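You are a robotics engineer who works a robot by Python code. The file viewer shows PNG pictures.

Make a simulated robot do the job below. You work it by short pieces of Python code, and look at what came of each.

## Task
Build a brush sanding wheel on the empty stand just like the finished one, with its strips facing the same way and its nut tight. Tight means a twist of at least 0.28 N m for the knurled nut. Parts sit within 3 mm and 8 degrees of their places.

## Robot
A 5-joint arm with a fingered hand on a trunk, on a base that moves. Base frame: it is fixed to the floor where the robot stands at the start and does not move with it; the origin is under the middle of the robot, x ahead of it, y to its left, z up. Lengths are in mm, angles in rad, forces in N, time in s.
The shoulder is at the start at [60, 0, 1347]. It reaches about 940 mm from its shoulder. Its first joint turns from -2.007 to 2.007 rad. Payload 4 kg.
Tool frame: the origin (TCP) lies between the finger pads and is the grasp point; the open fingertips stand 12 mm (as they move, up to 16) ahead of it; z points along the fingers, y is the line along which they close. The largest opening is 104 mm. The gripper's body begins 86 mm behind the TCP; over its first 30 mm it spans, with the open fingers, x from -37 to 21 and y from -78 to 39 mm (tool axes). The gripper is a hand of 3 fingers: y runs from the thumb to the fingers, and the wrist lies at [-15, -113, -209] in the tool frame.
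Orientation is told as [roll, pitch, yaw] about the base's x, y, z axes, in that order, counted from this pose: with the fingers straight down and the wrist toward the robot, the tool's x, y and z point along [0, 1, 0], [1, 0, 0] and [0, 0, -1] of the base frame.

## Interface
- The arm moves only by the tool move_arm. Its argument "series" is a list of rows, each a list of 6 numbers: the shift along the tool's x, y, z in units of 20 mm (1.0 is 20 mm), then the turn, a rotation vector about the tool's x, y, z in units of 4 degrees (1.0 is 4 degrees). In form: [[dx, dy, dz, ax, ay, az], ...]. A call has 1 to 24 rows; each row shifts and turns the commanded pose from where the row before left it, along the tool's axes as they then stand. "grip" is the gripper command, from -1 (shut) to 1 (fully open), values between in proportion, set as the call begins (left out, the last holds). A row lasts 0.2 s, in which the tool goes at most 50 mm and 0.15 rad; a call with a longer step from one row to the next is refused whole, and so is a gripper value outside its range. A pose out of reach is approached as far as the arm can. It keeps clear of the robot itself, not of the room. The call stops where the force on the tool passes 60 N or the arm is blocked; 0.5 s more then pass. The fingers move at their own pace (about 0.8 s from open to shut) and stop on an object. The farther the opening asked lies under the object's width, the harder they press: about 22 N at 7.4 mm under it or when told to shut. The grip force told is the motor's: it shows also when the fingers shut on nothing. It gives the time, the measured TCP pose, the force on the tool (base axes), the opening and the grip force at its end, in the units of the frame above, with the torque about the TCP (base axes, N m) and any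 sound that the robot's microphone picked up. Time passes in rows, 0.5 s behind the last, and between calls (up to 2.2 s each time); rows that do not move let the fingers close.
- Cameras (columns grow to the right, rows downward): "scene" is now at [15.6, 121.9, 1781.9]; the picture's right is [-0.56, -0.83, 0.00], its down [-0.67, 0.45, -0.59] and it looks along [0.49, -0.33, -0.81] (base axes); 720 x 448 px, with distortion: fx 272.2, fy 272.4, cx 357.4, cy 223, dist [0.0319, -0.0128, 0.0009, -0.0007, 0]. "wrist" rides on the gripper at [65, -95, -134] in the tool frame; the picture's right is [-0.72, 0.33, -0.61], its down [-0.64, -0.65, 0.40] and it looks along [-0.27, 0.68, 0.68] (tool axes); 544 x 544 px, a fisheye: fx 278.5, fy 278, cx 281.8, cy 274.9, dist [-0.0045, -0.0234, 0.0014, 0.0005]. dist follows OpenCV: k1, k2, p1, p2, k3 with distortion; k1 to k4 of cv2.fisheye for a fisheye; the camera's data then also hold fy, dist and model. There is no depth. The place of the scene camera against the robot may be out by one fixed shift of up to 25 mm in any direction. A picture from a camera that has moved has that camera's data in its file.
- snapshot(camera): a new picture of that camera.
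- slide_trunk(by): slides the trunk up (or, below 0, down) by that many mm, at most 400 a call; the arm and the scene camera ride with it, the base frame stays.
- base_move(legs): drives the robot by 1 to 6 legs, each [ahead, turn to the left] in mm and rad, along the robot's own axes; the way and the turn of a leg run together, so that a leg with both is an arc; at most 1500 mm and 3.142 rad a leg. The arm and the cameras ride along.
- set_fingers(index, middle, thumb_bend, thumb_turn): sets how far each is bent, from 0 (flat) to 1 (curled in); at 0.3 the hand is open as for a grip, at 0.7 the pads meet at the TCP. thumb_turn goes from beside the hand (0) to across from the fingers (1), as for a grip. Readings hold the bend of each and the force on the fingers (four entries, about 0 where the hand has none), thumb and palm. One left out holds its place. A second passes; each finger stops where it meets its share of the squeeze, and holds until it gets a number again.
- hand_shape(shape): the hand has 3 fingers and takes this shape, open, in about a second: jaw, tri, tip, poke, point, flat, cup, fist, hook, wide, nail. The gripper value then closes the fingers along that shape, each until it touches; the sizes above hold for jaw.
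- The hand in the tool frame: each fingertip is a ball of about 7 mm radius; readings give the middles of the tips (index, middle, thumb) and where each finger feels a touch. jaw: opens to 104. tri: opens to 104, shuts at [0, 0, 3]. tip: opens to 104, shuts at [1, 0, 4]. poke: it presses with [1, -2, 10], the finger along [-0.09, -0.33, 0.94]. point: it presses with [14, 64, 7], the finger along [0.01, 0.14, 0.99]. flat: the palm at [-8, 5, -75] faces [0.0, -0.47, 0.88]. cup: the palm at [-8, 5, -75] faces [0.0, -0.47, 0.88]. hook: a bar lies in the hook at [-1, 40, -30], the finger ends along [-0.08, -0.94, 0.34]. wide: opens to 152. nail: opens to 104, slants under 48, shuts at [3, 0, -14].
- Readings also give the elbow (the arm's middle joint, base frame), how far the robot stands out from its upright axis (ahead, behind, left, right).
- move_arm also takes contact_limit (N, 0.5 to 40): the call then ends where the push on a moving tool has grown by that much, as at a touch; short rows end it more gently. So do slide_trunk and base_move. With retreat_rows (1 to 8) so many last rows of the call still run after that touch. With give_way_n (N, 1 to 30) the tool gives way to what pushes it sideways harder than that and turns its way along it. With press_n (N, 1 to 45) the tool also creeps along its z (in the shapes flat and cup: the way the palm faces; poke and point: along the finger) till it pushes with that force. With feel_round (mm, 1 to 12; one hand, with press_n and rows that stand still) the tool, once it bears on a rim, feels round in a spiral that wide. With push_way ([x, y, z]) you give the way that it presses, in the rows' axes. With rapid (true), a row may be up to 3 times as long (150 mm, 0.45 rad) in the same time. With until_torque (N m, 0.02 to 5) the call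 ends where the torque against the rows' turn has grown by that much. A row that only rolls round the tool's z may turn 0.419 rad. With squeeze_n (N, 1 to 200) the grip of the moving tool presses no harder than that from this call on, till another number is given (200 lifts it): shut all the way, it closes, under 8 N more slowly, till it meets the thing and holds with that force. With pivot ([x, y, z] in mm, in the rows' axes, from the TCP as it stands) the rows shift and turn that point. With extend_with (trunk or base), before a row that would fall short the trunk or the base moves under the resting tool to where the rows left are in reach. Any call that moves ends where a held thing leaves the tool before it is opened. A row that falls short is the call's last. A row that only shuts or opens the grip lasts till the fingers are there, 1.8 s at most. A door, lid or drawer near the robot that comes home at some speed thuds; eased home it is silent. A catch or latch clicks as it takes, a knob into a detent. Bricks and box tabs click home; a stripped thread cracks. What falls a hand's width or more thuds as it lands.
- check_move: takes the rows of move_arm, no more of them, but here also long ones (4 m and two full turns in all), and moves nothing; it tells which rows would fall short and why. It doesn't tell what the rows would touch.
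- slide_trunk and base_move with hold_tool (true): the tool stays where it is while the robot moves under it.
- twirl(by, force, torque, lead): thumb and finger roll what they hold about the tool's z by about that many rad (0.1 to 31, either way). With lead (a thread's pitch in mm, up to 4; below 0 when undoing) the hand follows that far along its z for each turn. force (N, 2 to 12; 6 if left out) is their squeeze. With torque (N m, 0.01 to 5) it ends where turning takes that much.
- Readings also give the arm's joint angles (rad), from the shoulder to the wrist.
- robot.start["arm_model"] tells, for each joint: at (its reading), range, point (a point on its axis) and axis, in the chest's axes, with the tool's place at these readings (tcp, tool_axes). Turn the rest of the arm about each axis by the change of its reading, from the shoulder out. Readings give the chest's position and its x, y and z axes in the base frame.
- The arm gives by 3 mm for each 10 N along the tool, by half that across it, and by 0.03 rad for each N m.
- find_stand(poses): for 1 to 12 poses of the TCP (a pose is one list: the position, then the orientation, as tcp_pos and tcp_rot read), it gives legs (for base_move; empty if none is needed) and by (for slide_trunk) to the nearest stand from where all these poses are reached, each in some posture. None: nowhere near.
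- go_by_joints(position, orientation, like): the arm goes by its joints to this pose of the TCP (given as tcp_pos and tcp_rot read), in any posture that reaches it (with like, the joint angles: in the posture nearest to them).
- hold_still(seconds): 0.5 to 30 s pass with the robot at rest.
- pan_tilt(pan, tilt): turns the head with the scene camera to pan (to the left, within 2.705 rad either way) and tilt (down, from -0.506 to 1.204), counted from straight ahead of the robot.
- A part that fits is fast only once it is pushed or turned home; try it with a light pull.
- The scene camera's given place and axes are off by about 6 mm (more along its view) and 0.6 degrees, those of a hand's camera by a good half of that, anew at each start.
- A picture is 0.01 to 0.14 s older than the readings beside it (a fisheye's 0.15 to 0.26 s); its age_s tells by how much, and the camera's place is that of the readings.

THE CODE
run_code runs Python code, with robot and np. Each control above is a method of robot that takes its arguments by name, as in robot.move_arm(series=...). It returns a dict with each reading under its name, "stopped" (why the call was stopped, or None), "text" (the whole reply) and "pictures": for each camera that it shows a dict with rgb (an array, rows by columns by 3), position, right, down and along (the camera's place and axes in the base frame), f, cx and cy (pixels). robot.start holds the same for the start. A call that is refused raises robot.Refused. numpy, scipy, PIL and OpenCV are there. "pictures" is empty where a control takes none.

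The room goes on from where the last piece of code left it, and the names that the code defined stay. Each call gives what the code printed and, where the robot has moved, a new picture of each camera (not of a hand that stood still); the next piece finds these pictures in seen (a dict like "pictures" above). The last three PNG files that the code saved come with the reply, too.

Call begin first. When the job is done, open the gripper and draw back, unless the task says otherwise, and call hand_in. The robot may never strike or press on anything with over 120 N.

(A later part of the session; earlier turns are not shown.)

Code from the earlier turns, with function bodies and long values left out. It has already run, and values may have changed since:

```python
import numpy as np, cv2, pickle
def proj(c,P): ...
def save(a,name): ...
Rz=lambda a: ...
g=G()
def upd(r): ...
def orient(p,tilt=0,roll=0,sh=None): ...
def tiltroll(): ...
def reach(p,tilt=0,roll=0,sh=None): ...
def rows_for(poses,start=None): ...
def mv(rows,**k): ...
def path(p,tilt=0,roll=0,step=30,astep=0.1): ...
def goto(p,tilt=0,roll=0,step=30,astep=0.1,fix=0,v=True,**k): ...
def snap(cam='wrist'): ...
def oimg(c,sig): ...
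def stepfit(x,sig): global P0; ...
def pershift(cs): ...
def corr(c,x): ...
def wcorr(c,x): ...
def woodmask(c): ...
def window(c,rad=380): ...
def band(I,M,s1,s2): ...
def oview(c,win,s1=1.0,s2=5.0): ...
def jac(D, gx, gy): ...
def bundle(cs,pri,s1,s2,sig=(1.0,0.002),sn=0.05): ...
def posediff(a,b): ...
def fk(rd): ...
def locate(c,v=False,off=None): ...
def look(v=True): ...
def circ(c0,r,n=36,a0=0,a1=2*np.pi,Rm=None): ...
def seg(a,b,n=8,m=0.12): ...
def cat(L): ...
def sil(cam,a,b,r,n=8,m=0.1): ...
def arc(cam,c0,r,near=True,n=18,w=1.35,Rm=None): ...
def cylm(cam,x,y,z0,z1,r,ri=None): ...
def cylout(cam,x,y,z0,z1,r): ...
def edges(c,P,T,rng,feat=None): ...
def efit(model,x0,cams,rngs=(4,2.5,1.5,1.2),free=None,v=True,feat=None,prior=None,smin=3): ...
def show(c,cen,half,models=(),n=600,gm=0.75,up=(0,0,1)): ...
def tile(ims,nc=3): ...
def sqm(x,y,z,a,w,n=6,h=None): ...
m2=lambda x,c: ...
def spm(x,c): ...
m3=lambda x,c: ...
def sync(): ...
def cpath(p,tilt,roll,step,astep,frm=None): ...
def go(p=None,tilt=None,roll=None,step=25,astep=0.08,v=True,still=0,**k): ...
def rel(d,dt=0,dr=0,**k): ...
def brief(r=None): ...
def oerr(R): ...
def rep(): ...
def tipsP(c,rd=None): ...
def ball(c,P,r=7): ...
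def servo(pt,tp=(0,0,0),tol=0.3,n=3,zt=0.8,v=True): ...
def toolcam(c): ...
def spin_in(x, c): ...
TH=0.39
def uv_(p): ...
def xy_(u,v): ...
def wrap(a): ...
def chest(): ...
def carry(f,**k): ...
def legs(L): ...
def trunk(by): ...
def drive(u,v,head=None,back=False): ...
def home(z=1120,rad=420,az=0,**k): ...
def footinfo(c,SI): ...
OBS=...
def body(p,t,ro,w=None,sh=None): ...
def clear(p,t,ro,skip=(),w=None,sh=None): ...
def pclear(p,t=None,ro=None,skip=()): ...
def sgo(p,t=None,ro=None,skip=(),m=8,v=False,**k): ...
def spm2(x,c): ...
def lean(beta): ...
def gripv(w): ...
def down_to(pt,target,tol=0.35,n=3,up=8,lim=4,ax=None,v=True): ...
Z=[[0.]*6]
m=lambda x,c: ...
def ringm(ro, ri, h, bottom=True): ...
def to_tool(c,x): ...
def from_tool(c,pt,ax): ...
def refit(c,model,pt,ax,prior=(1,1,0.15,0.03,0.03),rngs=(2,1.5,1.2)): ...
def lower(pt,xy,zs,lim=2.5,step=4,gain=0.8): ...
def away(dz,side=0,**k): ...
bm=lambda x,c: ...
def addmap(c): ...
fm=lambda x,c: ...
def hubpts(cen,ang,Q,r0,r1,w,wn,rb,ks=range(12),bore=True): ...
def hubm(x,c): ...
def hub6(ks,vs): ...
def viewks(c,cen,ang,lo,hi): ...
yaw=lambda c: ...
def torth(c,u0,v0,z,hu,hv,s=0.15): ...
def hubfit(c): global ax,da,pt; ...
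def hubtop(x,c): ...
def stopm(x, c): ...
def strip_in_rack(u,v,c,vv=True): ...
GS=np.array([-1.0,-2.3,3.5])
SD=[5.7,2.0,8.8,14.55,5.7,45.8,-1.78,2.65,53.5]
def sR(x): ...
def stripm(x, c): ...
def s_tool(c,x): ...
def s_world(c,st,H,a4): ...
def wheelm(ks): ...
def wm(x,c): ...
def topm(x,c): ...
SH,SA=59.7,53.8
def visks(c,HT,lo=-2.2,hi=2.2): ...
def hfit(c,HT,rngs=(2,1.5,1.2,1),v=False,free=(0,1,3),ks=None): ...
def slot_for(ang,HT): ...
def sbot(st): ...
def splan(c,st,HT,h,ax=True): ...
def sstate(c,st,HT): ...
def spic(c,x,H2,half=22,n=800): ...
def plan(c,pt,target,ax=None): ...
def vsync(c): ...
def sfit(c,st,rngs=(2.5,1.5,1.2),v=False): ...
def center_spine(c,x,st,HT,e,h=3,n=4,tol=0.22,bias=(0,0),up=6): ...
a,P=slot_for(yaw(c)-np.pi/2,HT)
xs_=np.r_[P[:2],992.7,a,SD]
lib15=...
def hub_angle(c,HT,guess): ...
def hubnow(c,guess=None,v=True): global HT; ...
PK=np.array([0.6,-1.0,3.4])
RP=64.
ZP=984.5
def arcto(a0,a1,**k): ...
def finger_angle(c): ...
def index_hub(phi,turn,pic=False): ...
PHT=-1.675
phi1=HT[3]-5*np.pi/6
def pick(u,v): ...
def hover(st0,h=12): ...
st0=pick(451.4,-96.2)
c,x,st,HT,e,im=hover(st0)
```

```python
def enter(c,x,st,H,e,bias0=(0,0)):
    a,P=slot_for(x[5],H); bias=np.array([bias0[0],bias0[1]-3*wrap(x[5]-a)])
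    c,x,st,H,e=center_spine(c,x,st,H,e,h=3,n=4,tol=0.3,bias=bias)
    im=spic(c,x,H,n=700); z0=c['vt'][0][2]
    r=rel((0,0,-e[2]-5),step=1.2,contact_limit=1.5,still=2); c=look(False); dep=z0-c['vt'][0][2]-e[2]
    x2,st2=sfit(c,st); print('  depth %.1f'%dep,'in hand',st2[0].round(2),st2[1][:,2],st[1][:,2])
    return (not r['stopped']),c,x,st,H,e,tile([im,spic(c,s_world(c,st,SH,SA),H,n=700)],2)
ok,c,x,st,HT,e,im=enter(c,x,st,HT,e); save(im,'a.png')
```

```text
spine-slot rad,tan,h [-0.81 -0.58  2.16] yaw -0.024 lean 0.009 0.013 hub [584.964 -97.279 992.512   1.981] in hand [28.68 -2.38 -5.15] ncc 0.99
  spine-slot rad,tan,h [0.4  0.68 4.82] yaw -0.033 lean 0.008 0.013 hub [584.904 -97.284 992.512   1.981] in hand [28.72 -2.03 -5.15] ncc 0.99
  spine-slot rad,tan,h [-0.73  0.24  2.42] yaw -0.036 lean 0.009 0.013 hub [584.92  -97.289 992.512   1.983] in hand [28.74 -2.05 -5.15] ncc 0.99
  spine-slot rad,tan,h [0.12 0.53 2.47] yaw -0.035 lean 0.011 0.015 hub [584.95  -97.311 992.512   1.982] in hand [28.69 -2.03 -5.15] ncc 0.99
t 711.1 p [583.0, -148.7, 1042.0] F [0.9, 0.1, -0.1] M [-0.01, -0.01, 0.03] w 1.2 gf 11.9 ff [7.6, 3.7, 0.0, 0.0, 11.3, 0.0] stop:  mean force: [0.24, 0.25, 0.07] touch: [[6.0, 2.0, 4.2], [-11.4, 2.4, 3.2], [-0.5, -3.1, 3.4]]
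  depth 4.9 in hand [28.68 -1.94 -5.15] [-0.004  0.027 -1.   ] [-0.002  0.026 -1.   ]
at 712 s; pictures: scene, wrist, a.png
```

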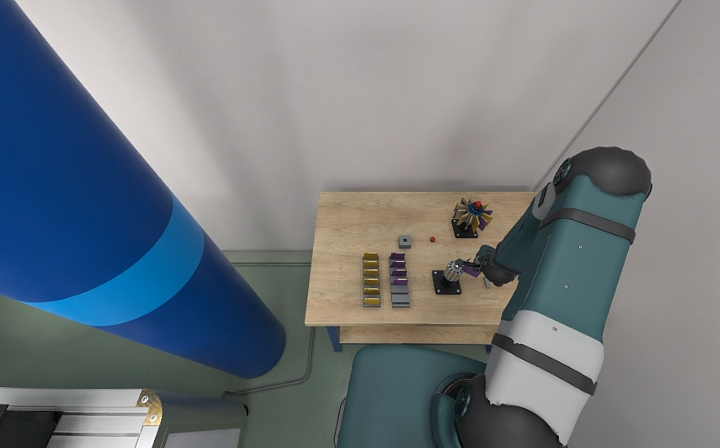

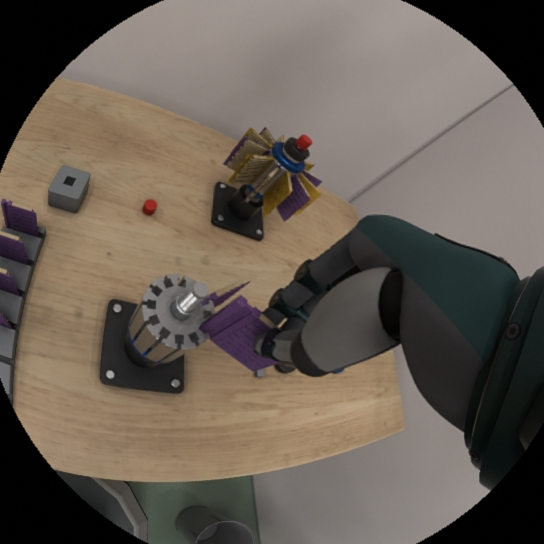

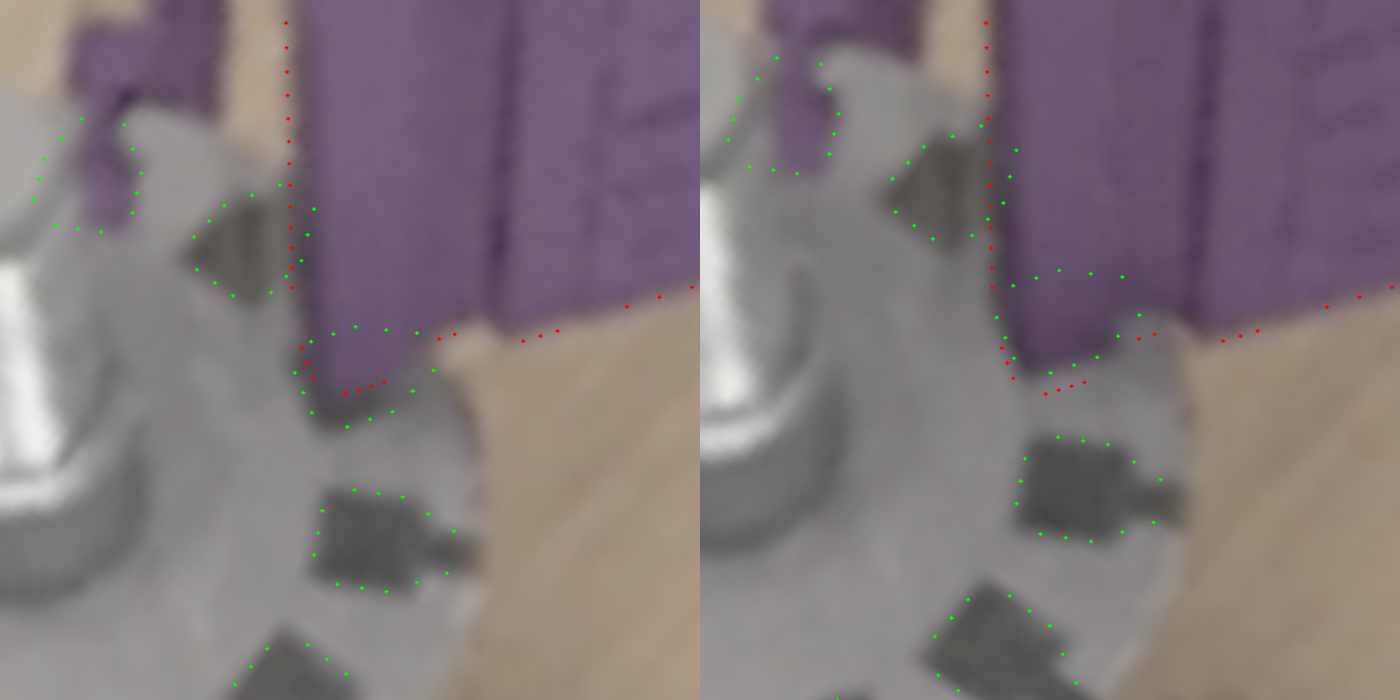

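```python
def seat(c,st,ztop=993.3,op=20):
    for i,zz in enumerate((1030,1010,ztop)):
        z=(c['vt'][0]+c['vt'][1]@st[0])[2]
        if zz<ztop: continue
        r=rel((0,0,zz-z),step=3,contact_limit=2.5,v=False,still=2); c=look(False); print('  top %.1f'%(c['vt'][0]+c['vt'][1]@st[0])[2],r.get('mean force'),r['finger forces'])
        if r['stopped']: return False,c
    mv(Z*4,grip=gripv(op)); rel((0,0,25),step=6,v=False,contact_limit=4); rel((0,0,35),step=15,v=False); c=look(False); vsync(c); hubnow(c)
    return True,c
def strippic(c,phi,n=700):
    a,P=slot_for(phi,HT); return show(c,P,55,[hubtop(HT,c)[0],stopm(np.r_[P[:2],992.7,a,SD],c)[0]],n=n)
ok,c=seat(c,st); assert ok
a=strippic(c,PHT); phi=slot_for(PHT,HT)[0]; PHT=-1.69
im,c=index_hub(phi,PHT+np.pi/3-phi)
save(tile([a,im,show(c,HT[:3],80,[hubtop(HT,c)[0]],n=700)]),'a.png')
```

```text
top 1030.4 [0.3, -0.08, -0.01] [7.6, 3.7, 0.0, 0.0, 11.3, 0.1]
  top 1009.2 [-0.25, -0.66, 0.18] [7.4, 3.8, 0.0, 0.1, 11.4, 0.1]
  top 993.4 [-0.78, -0.61, 0.06] [7.6, 3.6, 0.1, 0.1, 11.3, 0.0]
  hub [584.864 -97.239 992.512   1.993] first guess 1.993
  hub [584.894 -97.144 992.512   2.996] first guess 2.992
  lag 0.133 r 64.8 rest 0.026 [0.1, 0.1, 0.5]
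  hub [584.821 -97.17  992.512   3.031] first guess 3.033
  lag 0.132 r 64.7 rest -0.009 [0.3, 0.8, -0.4]
  hub [584.726 -97.119 992.512   3.032] first guess 3.032
at 740 s; pictures: scene, wrist
```

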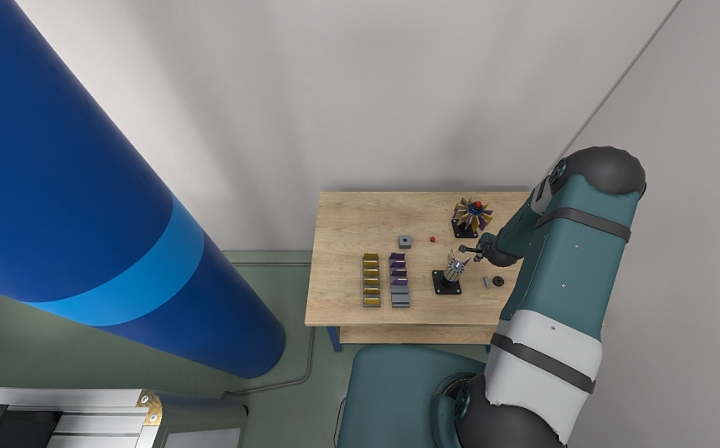

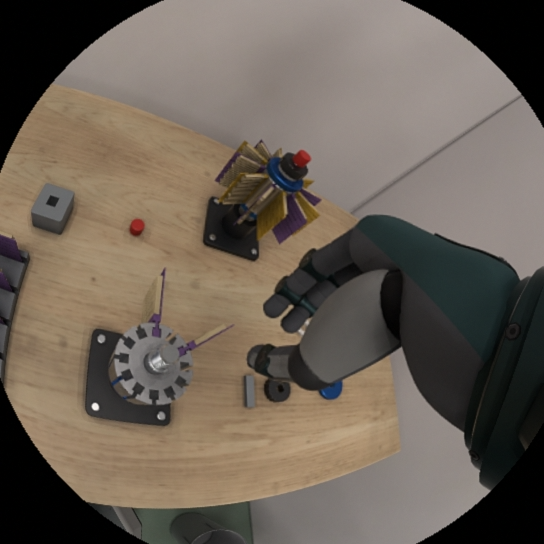

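```python
OBS['wheel']=[(584.7,-97.2,77,994)]
st0=pick(489.6,-96.3)
c,x,st,HT,e,im0=hover(st0)
ok,c,x,st,HT,e,im=enter(c,x,st,HT,e,(0.3,0.3)); save(im0,'a.png'); save(im,'b.png')
```

```text
strip at [489.4  -96.33] tool yaw 0.392
  err [-0.12  1.36 -0.17]
t 754.2 p [504.2, 69.7, 908.6] F [0.3, 0.2, -0.6] M [0.0, -0.01, 0.01] w 1.1 gf 12.1 ff [7.9, 3.7, 0.1, 0.0, 11.2, 0.0] stop:  mean force: [0.28, -0.03, 0.19] touch: [[5.4, 2.1, 3.8], [-10.1, 2.5, 3.9], [-0.4, -3.2, 2.7]]
fit [ 583.957 -120.833 1108.253   -0.001    0.045   -1.682   59.7     53.8  ] med 0.11 in 0.96 n 85
  in hand [28.72 -2.6  -5.33] [ 0.002  0.042 -0.999] [-1.     0.001 -0.002]
  plan [ -1.603   1.607 -22.098   0.044   0.01 ] dyaw -0.007
  spine-slot rad,tan,h [-0.43 -0.74 11.94] yaw -0.005 lean 0.003 0.007 hub [584.831 -97.074 992.512   3.032] in hand [28.79 -2.68 -5.33] ncc 0.99
  spine-slot rad,tan,h [0.73 0.84 3.05] yaw -0.016 lean -0.009 0.004 hub [584.844 -97.101 992.512   3.032] in hand [28.74 -2.65 -5.33] ncc 0.99
  spine-slot rad,tan,h [0.9  0.61 2.48] yaw -0.015 lean -0.006 0.003 hub [584.838 -97.073 992.512   3.032] in hand [28.69 -2.65 -5.33] ncc 0.99
  spine-slot rad,tan,h [-0.37  0.21  2.92] yaw -0.008 lean 0.001 0.007 hub [584.863 -97.074 992.512   3.032] in hand [28.37 -2.7  -5.34] ncc 0.99
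  spine-slot rad,tan,h [ 0.72 -0.42  3.24] yaw -0.008 lean 0.004 0.007 hub [584.816 -97.083 992.512   3.03 ] in hand [28.24 -2.66 -5.34] ncc 0.99
t 775.8 p [583.2, -148.6, 1041.0] F [-0.1, -0.1, -0.2] M [0.03, 0.0, 0.0] w 0.4 gf 12.2 ff [7.5, 3.9, 0.1, 0.1, 11.1, 0.0] stop:  mean force: [-0.1, 0.35, -0.02] touch: [[5.7, 1.9, 4.3], [-11.9, 3.0, 4.3], [-0.3, -3.0, 2.9]]
  depth 5.7 in hand [27.82 -2.96 -5.35] [-0.013  0.047 -0.999] [-0.     0.048 -0.999]
at 776 s; pictures: scene, wrist, a.png, b.png
```

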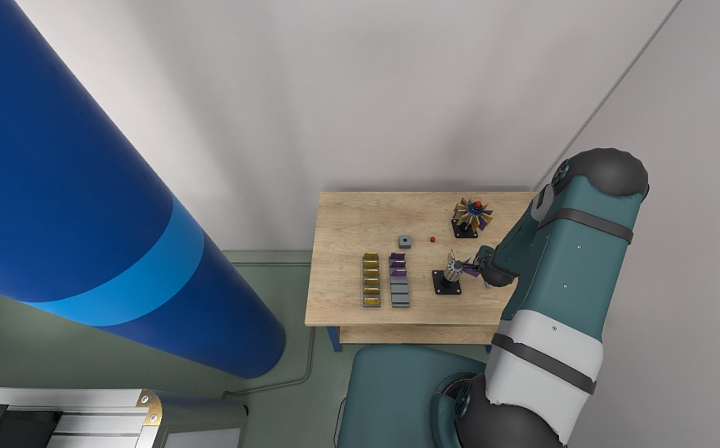

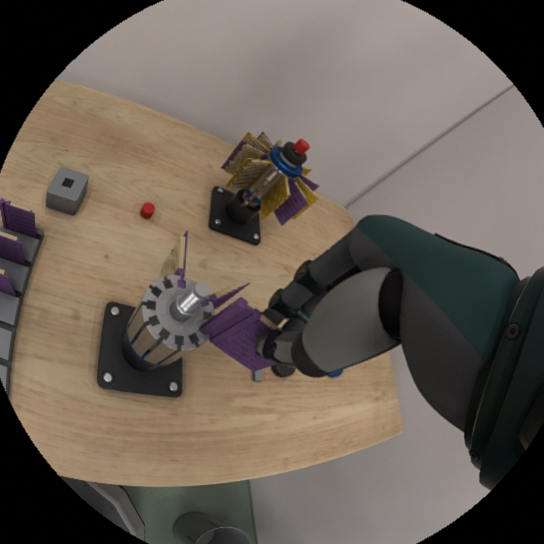

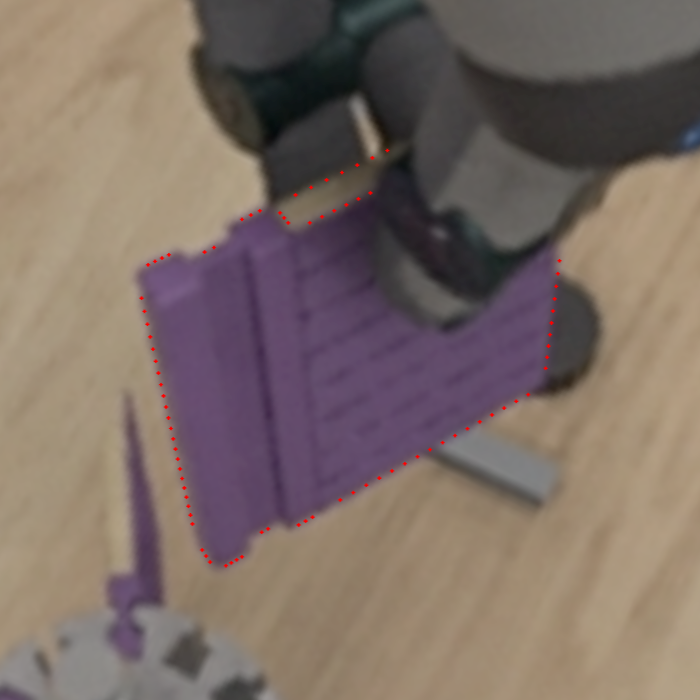

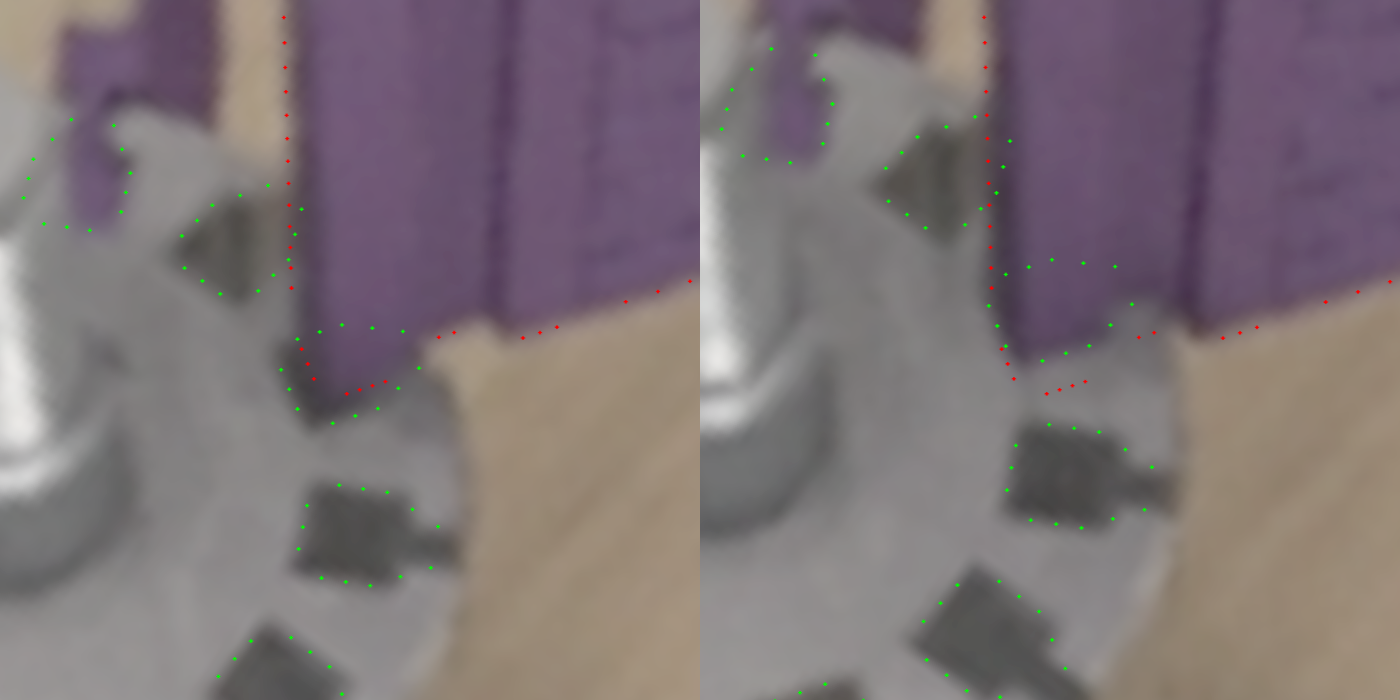

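```python
def center_spine(c,x,st,HT,e,h=3,n=4,tol=0.22,bias=(0,0),up=6):
    for i in range(n):
        a,P=slot_for(x[5],HT); gn=1.0 if i==0 else 0.6; dd=Rz(a)@np.array([gn*(bias[0]-e[0]),gn*(bias[1]-e[1]),h+up-e[2]])
        rel(dd,v=False,step=10)
        r=rel((0,0,-up),v=False,step=3,contact_limit=2); c=look(False); x,st,HT,e=sstate(c,st,HT)
        if r['stopped'] or np.abs(e[:2]-bias).max()<tol: break
    return c,x,st,HT,e
def enter(c,x,st,H,e,bias0=(0.25,0.1)):
    a,P=slot_for(x[5],H); assert abs(wrap(x[5]-a))<0.09; bias=np.array([bias0[0],bias0[1]-3*wrap(x[5]-a)])
    c,x,st,H,e=center_spine(c,x,st,H,e,h=3,n=6,tol=0.42,bias=bias)
    im=spic(c,x,H,n=600); z0=c['vt'][0][2]
    r=rel((0,0,-e[2]-5),step=1.2,contact_limit=1.5,still=2); c=look(False); dep=z0-c['vt'][0][2]-e[2]
    x2,st2=sfit(c,st); print('  depth %.1f'%dep,'in hand',st2[0].round(2),st2[1][:,2],st[1][:,2])
    return (not r['stopped']) and np.abs(st2[1][:,2]-st[1][:,2]).max()<0.045,c,x,st,H,e,tile([im,spic(c,s_world(c,st,SH,SA),H,n=600)],2)
def finish(c,st,turn=True,**k):
    ok,c=seat(c,st,**k); assert ok
    a=strippic(c,PHT,600); phi=slot_for(PHT,HT)[0]
    if not turn: return a,c
    im,c=index_hub(phi,PHT+np.pi/3-phi)
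    return tile([a,show(c,HT[:3],85,[hubtop(HT,c)[0]],n=600)],2),c
im,c=finish(c,st); save(im,'a.png')
st0=pick(527.8,-96.3)
c,x,st,HT,e,im0=hover(st0)
ok,c,x,st,HT,e,im=enter(c,x,st,HT,e); save(im,'b.png'); print(ok)
```

```text
top 1030.1 [-0.27, 0.03, -0.18] [7.8, 4.1, 0.0, 0.0, 12.0, 0.0]
  top 1009.5 [0.1, 0.01, -0.29] [7.8, 3.9, 0.0, 0.0, 11.8, 0.1]
  top 993.0 [-0.08, -0.14, 0.19] [7.7, 4.1, 0.0, 0.0, 11.8, 0.0]
  hub [584.914 -97.164 992.512   3.045] first guess 3.045
  hub [584.906 -97.222 992.512   4.014] first guess 4.013
  lag 0.110 r 65.3 rest 0.056 [-0.2, -0.5, 0.0]
  hub [584.837 -97.124 992.512   4.071] first guess 4.069
  lag 0.125 r 65.4 rest -0.001 [-0.2, 0.8, 0.3]
  hub [584.786 -97.159 992.512   4.07 ] first guess 4.072
  strip at [527.51 -96.06] tool yaw 0.389
  err [-0.48 -0.74 -0.4 ]
t 818.1 p [538.5, 84.2, 908.5] F [-0.1, -0.4, 0.8] M [0.01, -0.05, 0.01] w 1.0 gf 11.7 ff [7.3, 4.9, 0.0, 0.1, 11.7, 0.0] stop:  mean force: [0.39, 0.09, 0.18] touch: [[6.1, 2.2, 3.9], [-11.2, 1.9, 3.8], [0.5, -2.5, 3.0]]
fit [ 587.689 -120.199 1107.041    0.015    0.046   -1.746   59.7     53.8  ] med 0.14 in 0.92 n 85
  in hand [28.29 -0.72 -5.17] [-0.011  0.049 -0.999] [-0.998 -0.061  0.008]
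  plan [ -4.904   0.84  -20.504   0.047  -0.016] dyaw -0.043
  spine-slot rad,tan,h [ 0.16 -0.34 11.48] yaw -0.040 lean 0.000 0.004 hub [584.858 -97.069 992.512   4.071] in hand [28.25 -0.57 -5.16] ncc 0.98
  spine-slot rad,tan,h [0.4  0.74 2.65] yaw -0.042 lean -0.000 0.003 hub [584.909 -97.092 992.512   4.07 ] in hand [28.27 -0.59 -5.16] ncc 0.99
  spine-slot rad,tan,h [ 0.94 -0.23  3.32] yaw -0.040 lean -0.003 0.003 hub [584.867 -97.111 992.512   4.069] in hand [28.3  -0.65 -5.16] ncc 0.98
  spine-slot rad,tan,h [1.14 2.44 3.19] yaw -0.054 lean -0.026 -0.024 hub [584.853 -97.096 992.512   4.069] in hand [28.32 -0.64 -5.16] ncc 0.98
  spine-slot rad,tan,h [1.08 1.36 2.76] yaw -0.047 lean -0.012 -0.017 hub [584.857 -97.151 992.512   4.068] in hand [28.14 -0.44 -5.15] ncc 0.98
  spine-slot rad,tan,h [0.27 0.37 3.33] yaw -0.047 lean -0.010 -0.018 hub [584.881 -97.084 992.512   4.071] in hand [28.12 -0.47 -5.15] ncc 0.98
t 841.2 p [579.0, -147.5, 1042.4] F [0.4, 0.0, -0.1] M [0.01, 0.04, -0.01] w 1.1 gf 12.1 ff [6.9, 3.9, 0.0, 0.1, 10.6, 0.1] stop:  mean force: [0.03, -0.17, 0.09] touch: [[6.5, 2.8, 4.2], [-10.0, 2.3, 4.1], [0.3, -2.6, 3.1]]
  depth 5.3 in hand [27.77 -0.57 -5.15] [-0.015  0.021 -1.   ] [-0.004  0.031 -1.   ]
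True
at 842 s; pictures: scene, wrist, a.png, b.png
```

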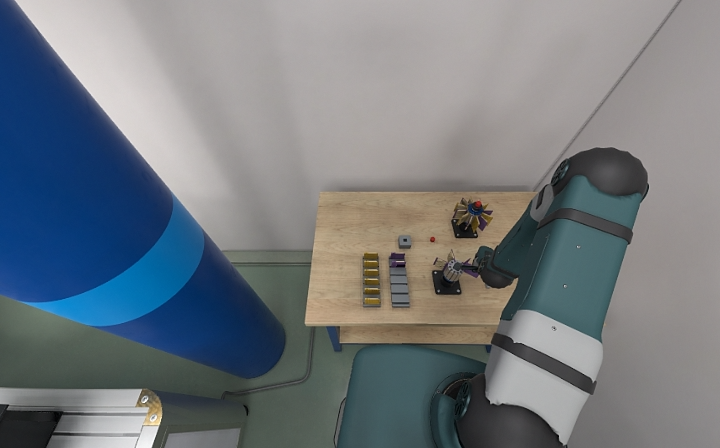

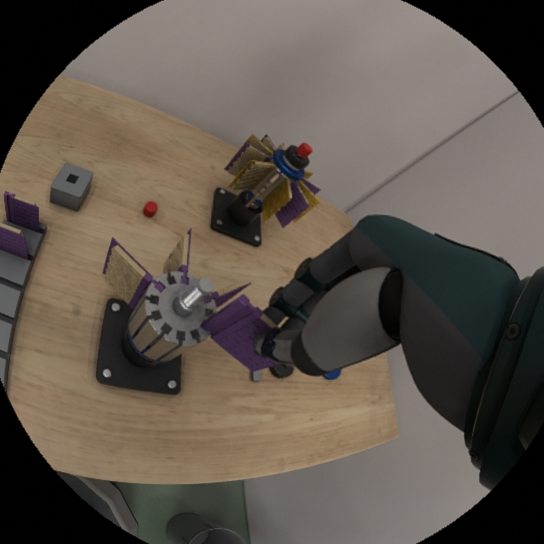

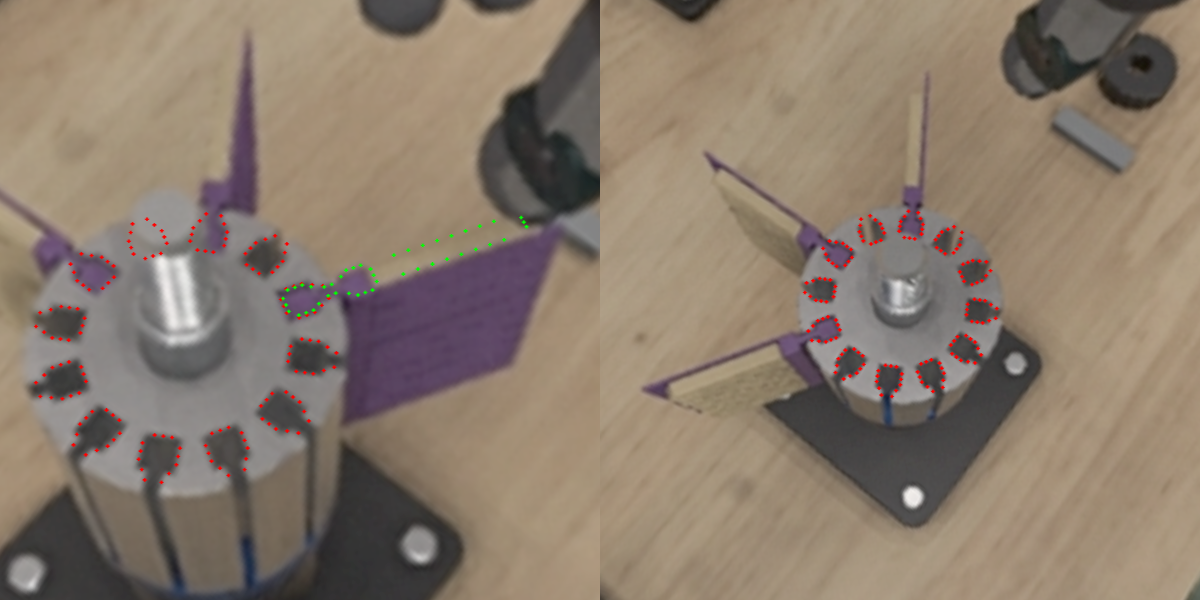

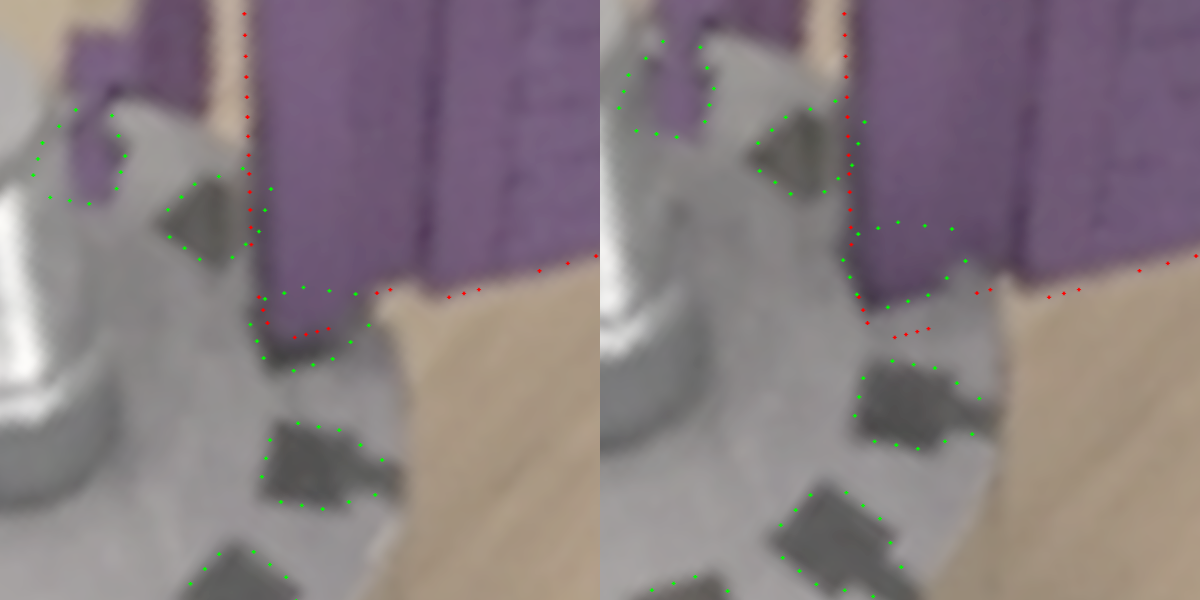

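```python
PHT=-1.70
im,c=finish(c,st); save(im,'a.png')
st0=pick(565.8,-96.2)
c,x,st,HT,e,im0=hover(st0)
ok,c,x,st,HT,e,im=enter(c,x,st,HT,e); save(im,'b.png'); print(ok)
```

```text
top 1030.9 [0.28, -0.55, 0.64] [7.0, 3.8, 0.0, 0.0, 10.4, 0.0]
  top 1009.3 [0.07, 0.05, -0.15] [6.8, 3.9, 0.1, 0.1, 10.6, 0.1]
  top 991.9 [0.08, 0.04, -0.57] [6.7, 3.8, 0.1, 0.1, 10.4, 0.0]
  hub [584.742 -97.451 992.512   4.038] first guess 4.046
  hub [584.866 -97.183 992.512   5.051] first guess 5.045
  lag 0.116 r 64.4 rest 0.056 [-0.8, -1.0, -1.0]
  hub [584.873 -97.162 992.512   5.125] first guess 5.123
  lag 0.131 r 64.9 rest -0.018 [0.6, -0.6, 0.6]
  hub [584.807 -97.133 992.512   5.124] first guess 5.125
  strip at [565.84 -95.94] tool yaw 0.393
  err [ 0.58  0.1  -0.92]
t 883.0 p [572.6, 98.1, 909.0] F [0.6, 0.7, 0.3] M [0.0, -0.06, 0.01] w 4.2 gf 12.0 ff [7.3, 3.8, 0.0, 0.0, 10.4, 0.0] stop:  mean force: [0.29, 0.08, 0.13] touch: [[5.2, 2.1, 5.2], [-10.8, 2.6, 2.7], [-0.2, -3.3, 2.6]]
fit [ 581.517 -123.753 1108.545   -0.002    0.011   -1.697   59.7     53.8  ] med 0.15 in 0.94 n 85
  in hand [28.02 -2.76 -4.62] [ 0.003  0.012 -1.   ] [-1.    -0.005 -0.003]
  plan [  0.99    4.517 -22.404   0.011   0.006] dyaw -0.010
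  spine-slot rad,tan,h [-0.53  0.91 11.59] yaw 0.024 lean 0.003 0.010 hub [584.851 -97.129 992.512   5.126] in hand [28.71 -3.37 -4.63] ncc 0.98
  spine-slot rad,tan,h [1.11 2.38 2.82] yaw -0.058 lean -0.020 0.004 hub [584.897 -97.124 992.512   5.124] in hand [28.88 -1.26 -4.6 ] ncc 0.98
  spine-slot rad,tan,h [-0.56  0.83  2.89] yaw -0.019 lean -0.006 0.009 hub [584.942 -97.122 992.512   5.125] in hand [28.78 -2.12 -4.62] ncc 0.98
  spine-slot rad,tan,h [0.84 0.35 2.97] yaw -0.019 lean -0.010 0.009 hub [584.867 -97.1   992.512   5.123] in hand [28.85 -2.17 -4.62] ncc 0.98
  spine-slot rad,tan,h [-0.53 -1.49  3.42] yaw 0.010 lean -0.003 0.015 hub [584.903 -97.116 992.512   5.125] in hand [28.52 -2.78 -4.62] ncc 0.98
  spine-slot rad,tan,h [-0.11 -0.06  3.01] yaw 0.004 lean -0.004 0.012 hub [584.888 -97.115 992.512   5.123] in hand [28.48 -2.66 -4.62] ncc 0.98
t 906.2 p [583.0, -147.2, 1042.9] F [-0.9, 0.8, 1.0] M [0.0, 0.05, -0.01] w 3.9 gf 11.6 ff [6.5, 3.8, 0.0, 0.0, 10.3, 0.0] stop:  mean force: [-0.03, -0.17, 0.14] touch: [[6.3, 3.1, 3.3], [-11.3, 2.5, 3.1], [0.0, -2.7, 1.8]]
  depth 5.5 in hand [28.45 -2.75 -4.62] [ 0.005  0.028 -1.   ] [ 0.007  0.024 -1.   ]
True
at 907 s; pictures: scene, wrist, a.png, b.png
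```

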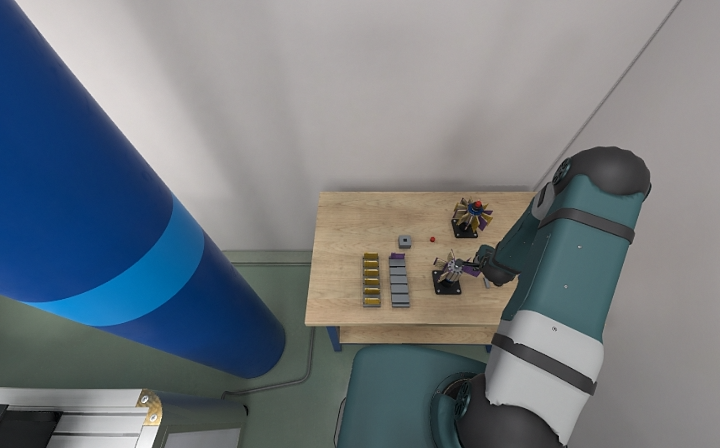

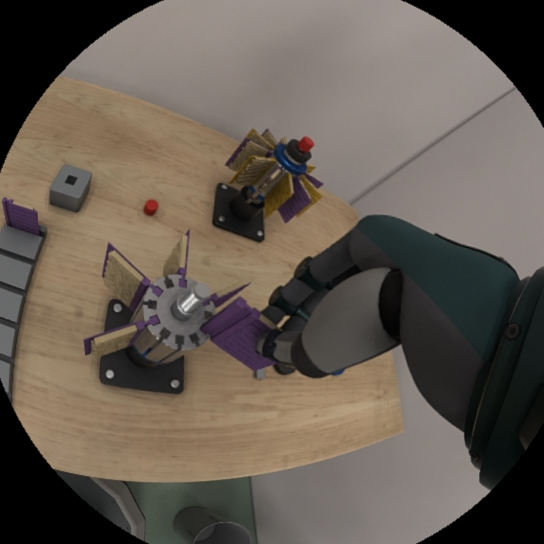

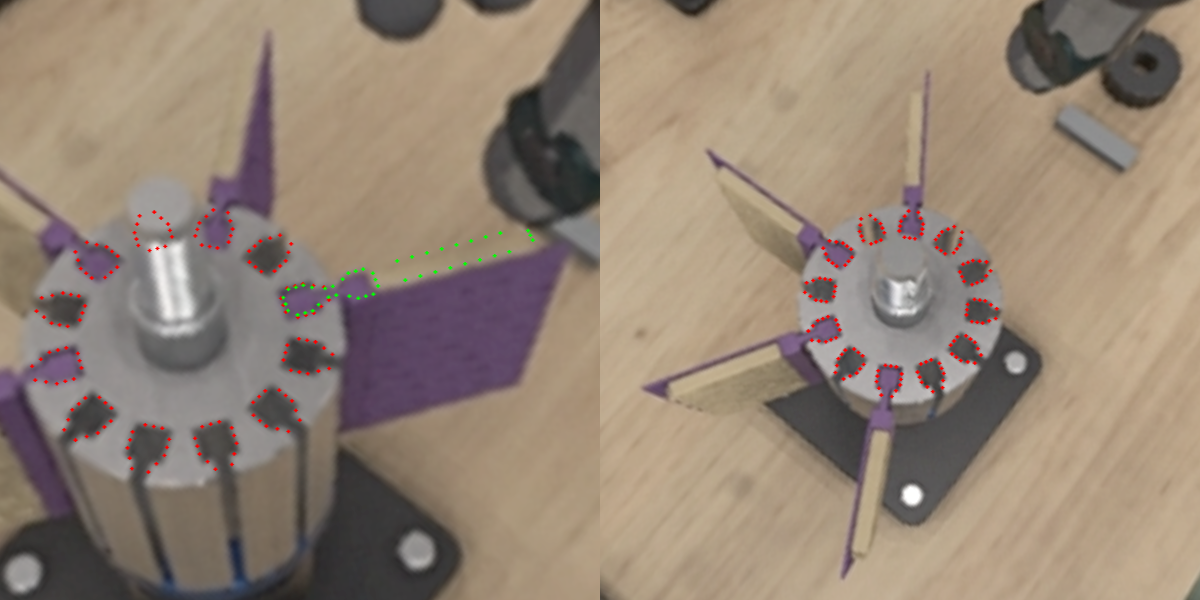

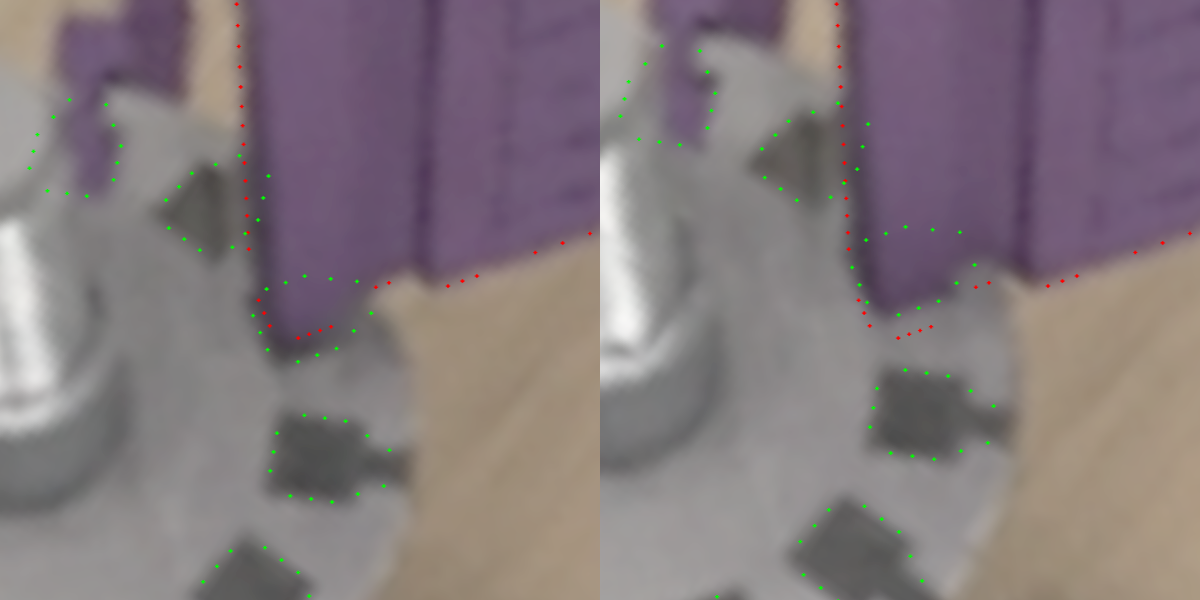

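```python
im,c=finish(c,st); save(im,'a.png')
st0=pick(604.1,-96.0)
c,x,st,HT,e,im0=hover(st0)
ok,c,x,st,HT,e,im=enter(c,x,st,HT,e); save(im,'b.png'); print(ok)
k=[k for k in g.log if k['rd'].get('shape')=='poke'][-1]; print(k['rd']['fingertips'],k['rd']['bend'])
save(show(k,k['vt'][0],50,[ball(k,P) for P in tipsP(k)],n=700,gm=0.5),'c.png')
```

```text
top 1030.7 [0.05, 0.18, 0.08] [6.9, 3.5, 0.1, 0.0, 10.3, 0.0]
  top 1009.3 [-0.38, 0.27, 0.24] [6.8, 3.5, 0.0, 0.0, 10.4, 0.0]
  top 992.9 [0.2, 0.37, 0.0] [6.9, 3.3, 0.0, 0.1, 10.3, 0.0]
  hub [584.962 -97.299 992.512   5.155] first guess 5.157
  hub [584.899 -97.227 992.512   6.125] first guess 6.124
  lag 0.126 r 65.7 rest 0.029 [-0.3, -1.2, 0.4]
  hub [584.883 -97.166 992.512   6.146] first guess 6.145
  lag 0.123 r 65.4 rest 0.008 [0.6, -0.3, -0.6]
  hub [584.852 -97.187 992.512   6.138] first guess 6.138
  strip at [604.21 -95.69] tool yaw 0.389
  err [0.42 0.08 0.73]
t 948.3 p [608.5, 111.5, 907.7] F [-0.3, 0.0, 0.2] M [0.03, -0.01, -0.02] w 8.3 gf 11.9 ff [5.9, 2.4, 0.1, 0.0, 8.1, 0.1] stop:  mean force: [0.36, 0.09, 0.16] touch: [[6.0, 3.5, 3.0], [-11.7, 4.6, 3.4], [0.9, -2.3, 1.1]]
fit [ 582.027 -121.892 1109.527   -0.014    0.051   -1.673   59.7     53.8  ] med 0.14 in 0.93 n 85
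  in hand [28.62 -1.4  -6.21] [ 0.017  0.044 -0.999] [-1.     0.015 -0.017]
  plan [ -0.693   2.823 -23.815   0.049   0.032] dyaw 0.022
  spine-slot rad,tan,h [ 0.15 -0.39 11.32] yaw 0.017 lean 0.012 0.005 hub [584.994 -97.129 992.512   6.139] in hand [28.46 -1.01 -6.2 ] ncc 0.98
  spine-slot rad,tan,h [0.48 0.4  3.34] yaw 0.017 lean 0.009 0.006 hub [584.97  -97.144 992.512   6.139] in hand [28.57 -1.11 -6.2 ] ncc 0.98
t 964.4 p [580.2, -148.1, 1041.4] F [0.2, -0.4, 0.6] M [0.0, -0.01, -0.02] w 8.6 gf 11.6 ff [5.9, 2.1, 0.0, 0.1, 8.1, 0.0] stop:  mean force: [0.45, 0.04, -0.22] touch: [[6.0, 4.8, 3.1], [-11.1, 4.5, 3.2], [0.9, -1.2, 1.7]]
  depth 5.0 in hand [28.26 -1.07 -6.2 ] [ 0.002  0.058 -0.998] [ 0.01   0.055 -0.998]
True
[[1.8, -0.9, 3.0], [-9.3, -4.0, -47.1], [5.4, -3.1, -41.4]] [0.71, 0.93, 1.0, 1.0]
at 965 s; pictures: scene, wrist, a.png, b.png, c.png
```

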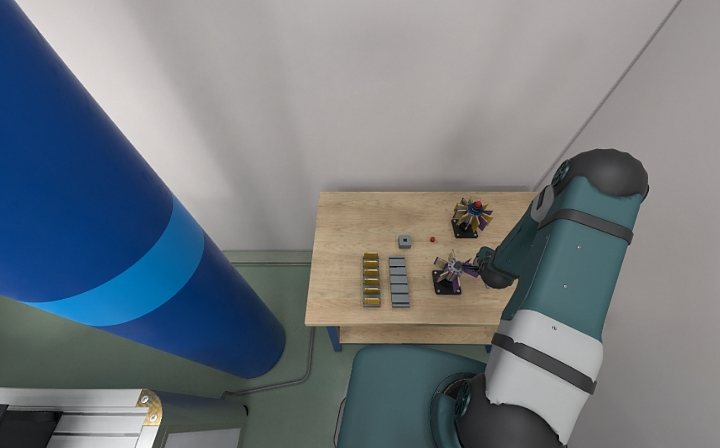

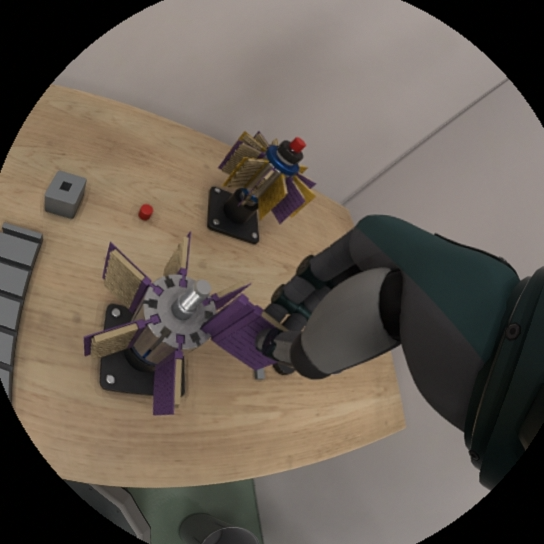

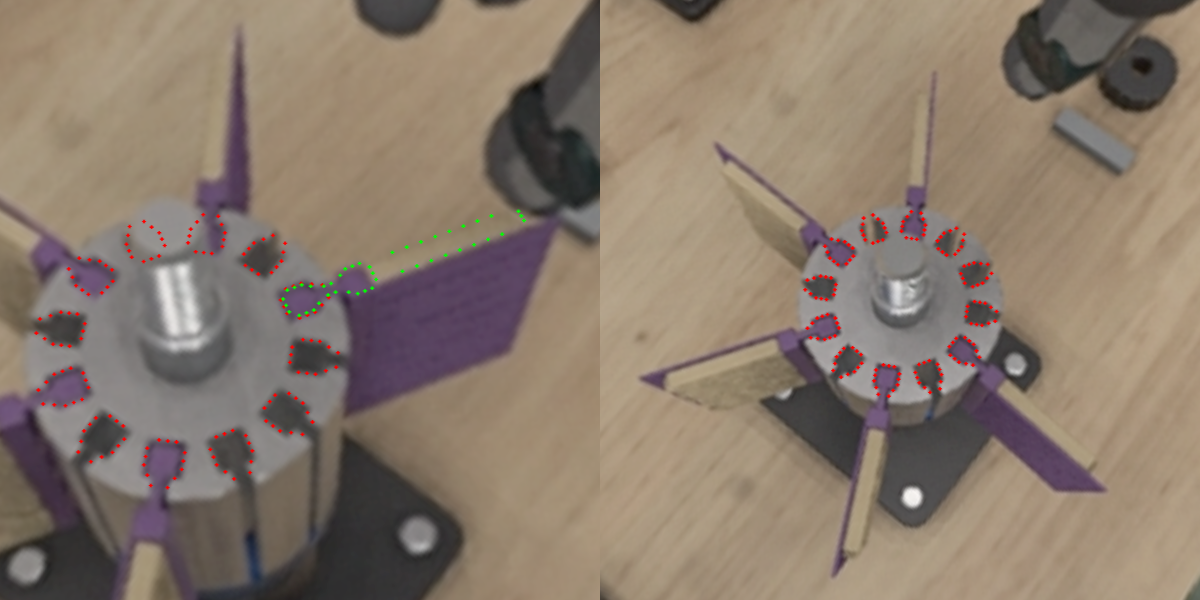

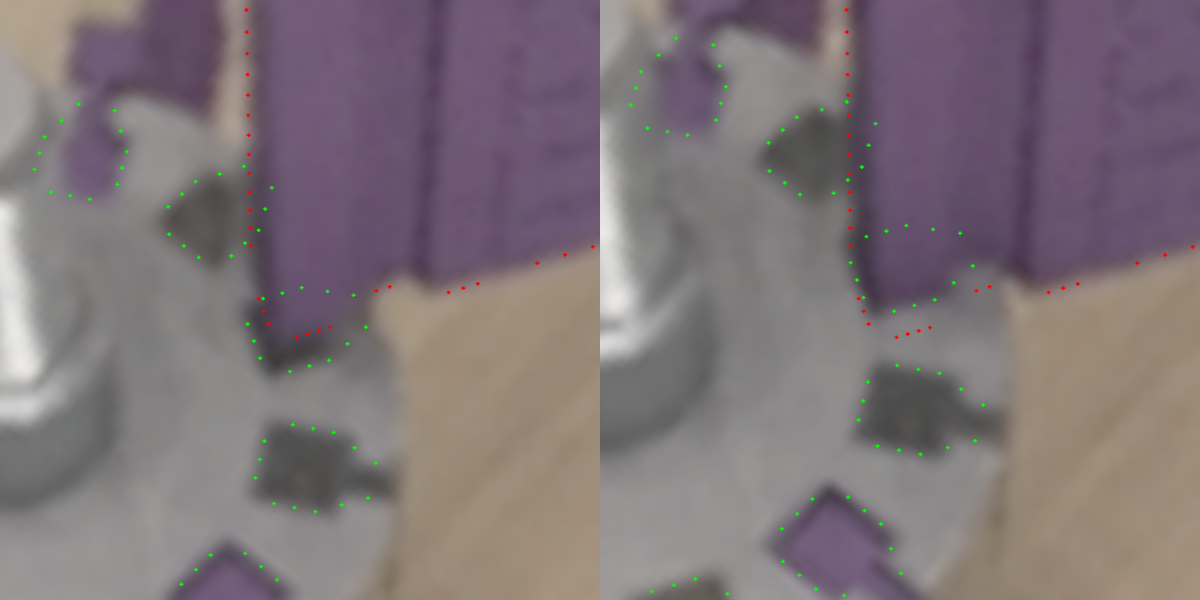

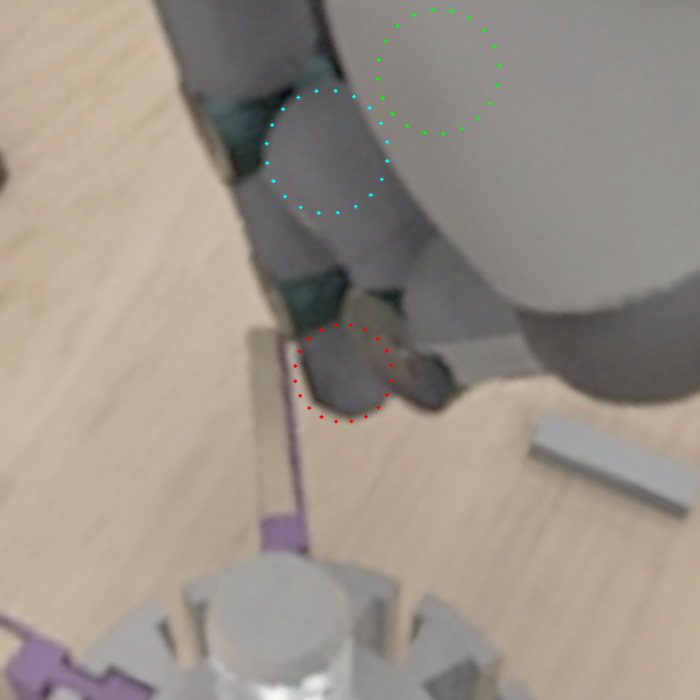

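```python
a,c=finish(c,st,turn=False); phi=slot_for(PHT,HT)[0]
PHT=-1.885
im,c=index_hub(phi,PHT+np.pi/6-phi); print(slot_for(PHT,HT))
save(tile([a,show(c,HT[:3],85,[hubtop(HT,c)[0]],n=600)],2),'a.png')
sgo(np.r_[g.cmd[0][:2],1120],skip=('spindle',)); sgo(np.r_[xy_(440,-60),1120])
OBS['racks']=[(*xy_(u,v),22,914) for u in np.arange(413,610,38.4) for v in (5,-25)]
print(uv_(g.cmd[0]),g.r['robot x, y, heading'])
drive(0,-18.5,-0.2,back=True); sync(); brief()
```

```text
top 1028.5 [0.21, 0.41, -0.2] [5.9, 2.1, 0.0, 0.0, 8.1, 0.0]
  top 1011.6 [-0.29, -0.36, 0.21] [5.7, 2.3, 0.1, 0.1, 8.2, 0.0]
  top 992.5 [-0.33, -0.37, 0.23] [5.8, 2.4, 0.0, 0.1, 8.6, 0.1]
  hub [585.029 -97.175 992.512   6.157] first guess 6.154
  hub [585.183 -97.274 992.512   6.436] first guess 6.436
  lag 0.123 r 65.0 rest 0.056 [0.0, -0.1, 0.0]
  hub [585.111 -97.222 992.512   6.461] first guess 6.461
  lag 0.095 r 65.0 rest 0.031 [-1.3, 0.3, 0.3]
  hub [585.048 -97.291 992.512   6.531] first guess 6.531
  lag 0.134 r 64.4 rest -0.038 [-0.1, -0.3, -0.6]
  hub [584.997 -97.292 992.512   6.531] first guess 6.532
(np.float64(-1.8461410319230742), array([ 578.948, -118.704,  992.512]))
[440. -60.] [49.1, -119.6, 0.191]
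base [   3. -130.] head -1.584 sh [   1.  -189.9] stop None
base [  2.7 -17.4] head -1.582 sh [  2.1 -79.6] stop None
base [  4.7 -16.5] head -0.216 sh [ 62.  -30.4] stop None
t 1007.1 p [392.0, 211.0, 1119.6] F [0.6, -0.2, -0.1] M [0.01, 0.0, 0.02] w 21.0 gf 0.0 ff [0.1, 0.1, 0.1, 0.0, 0.0, 0.1] stop:
at 1007 s; pictures: scene, wrist, a.png
```

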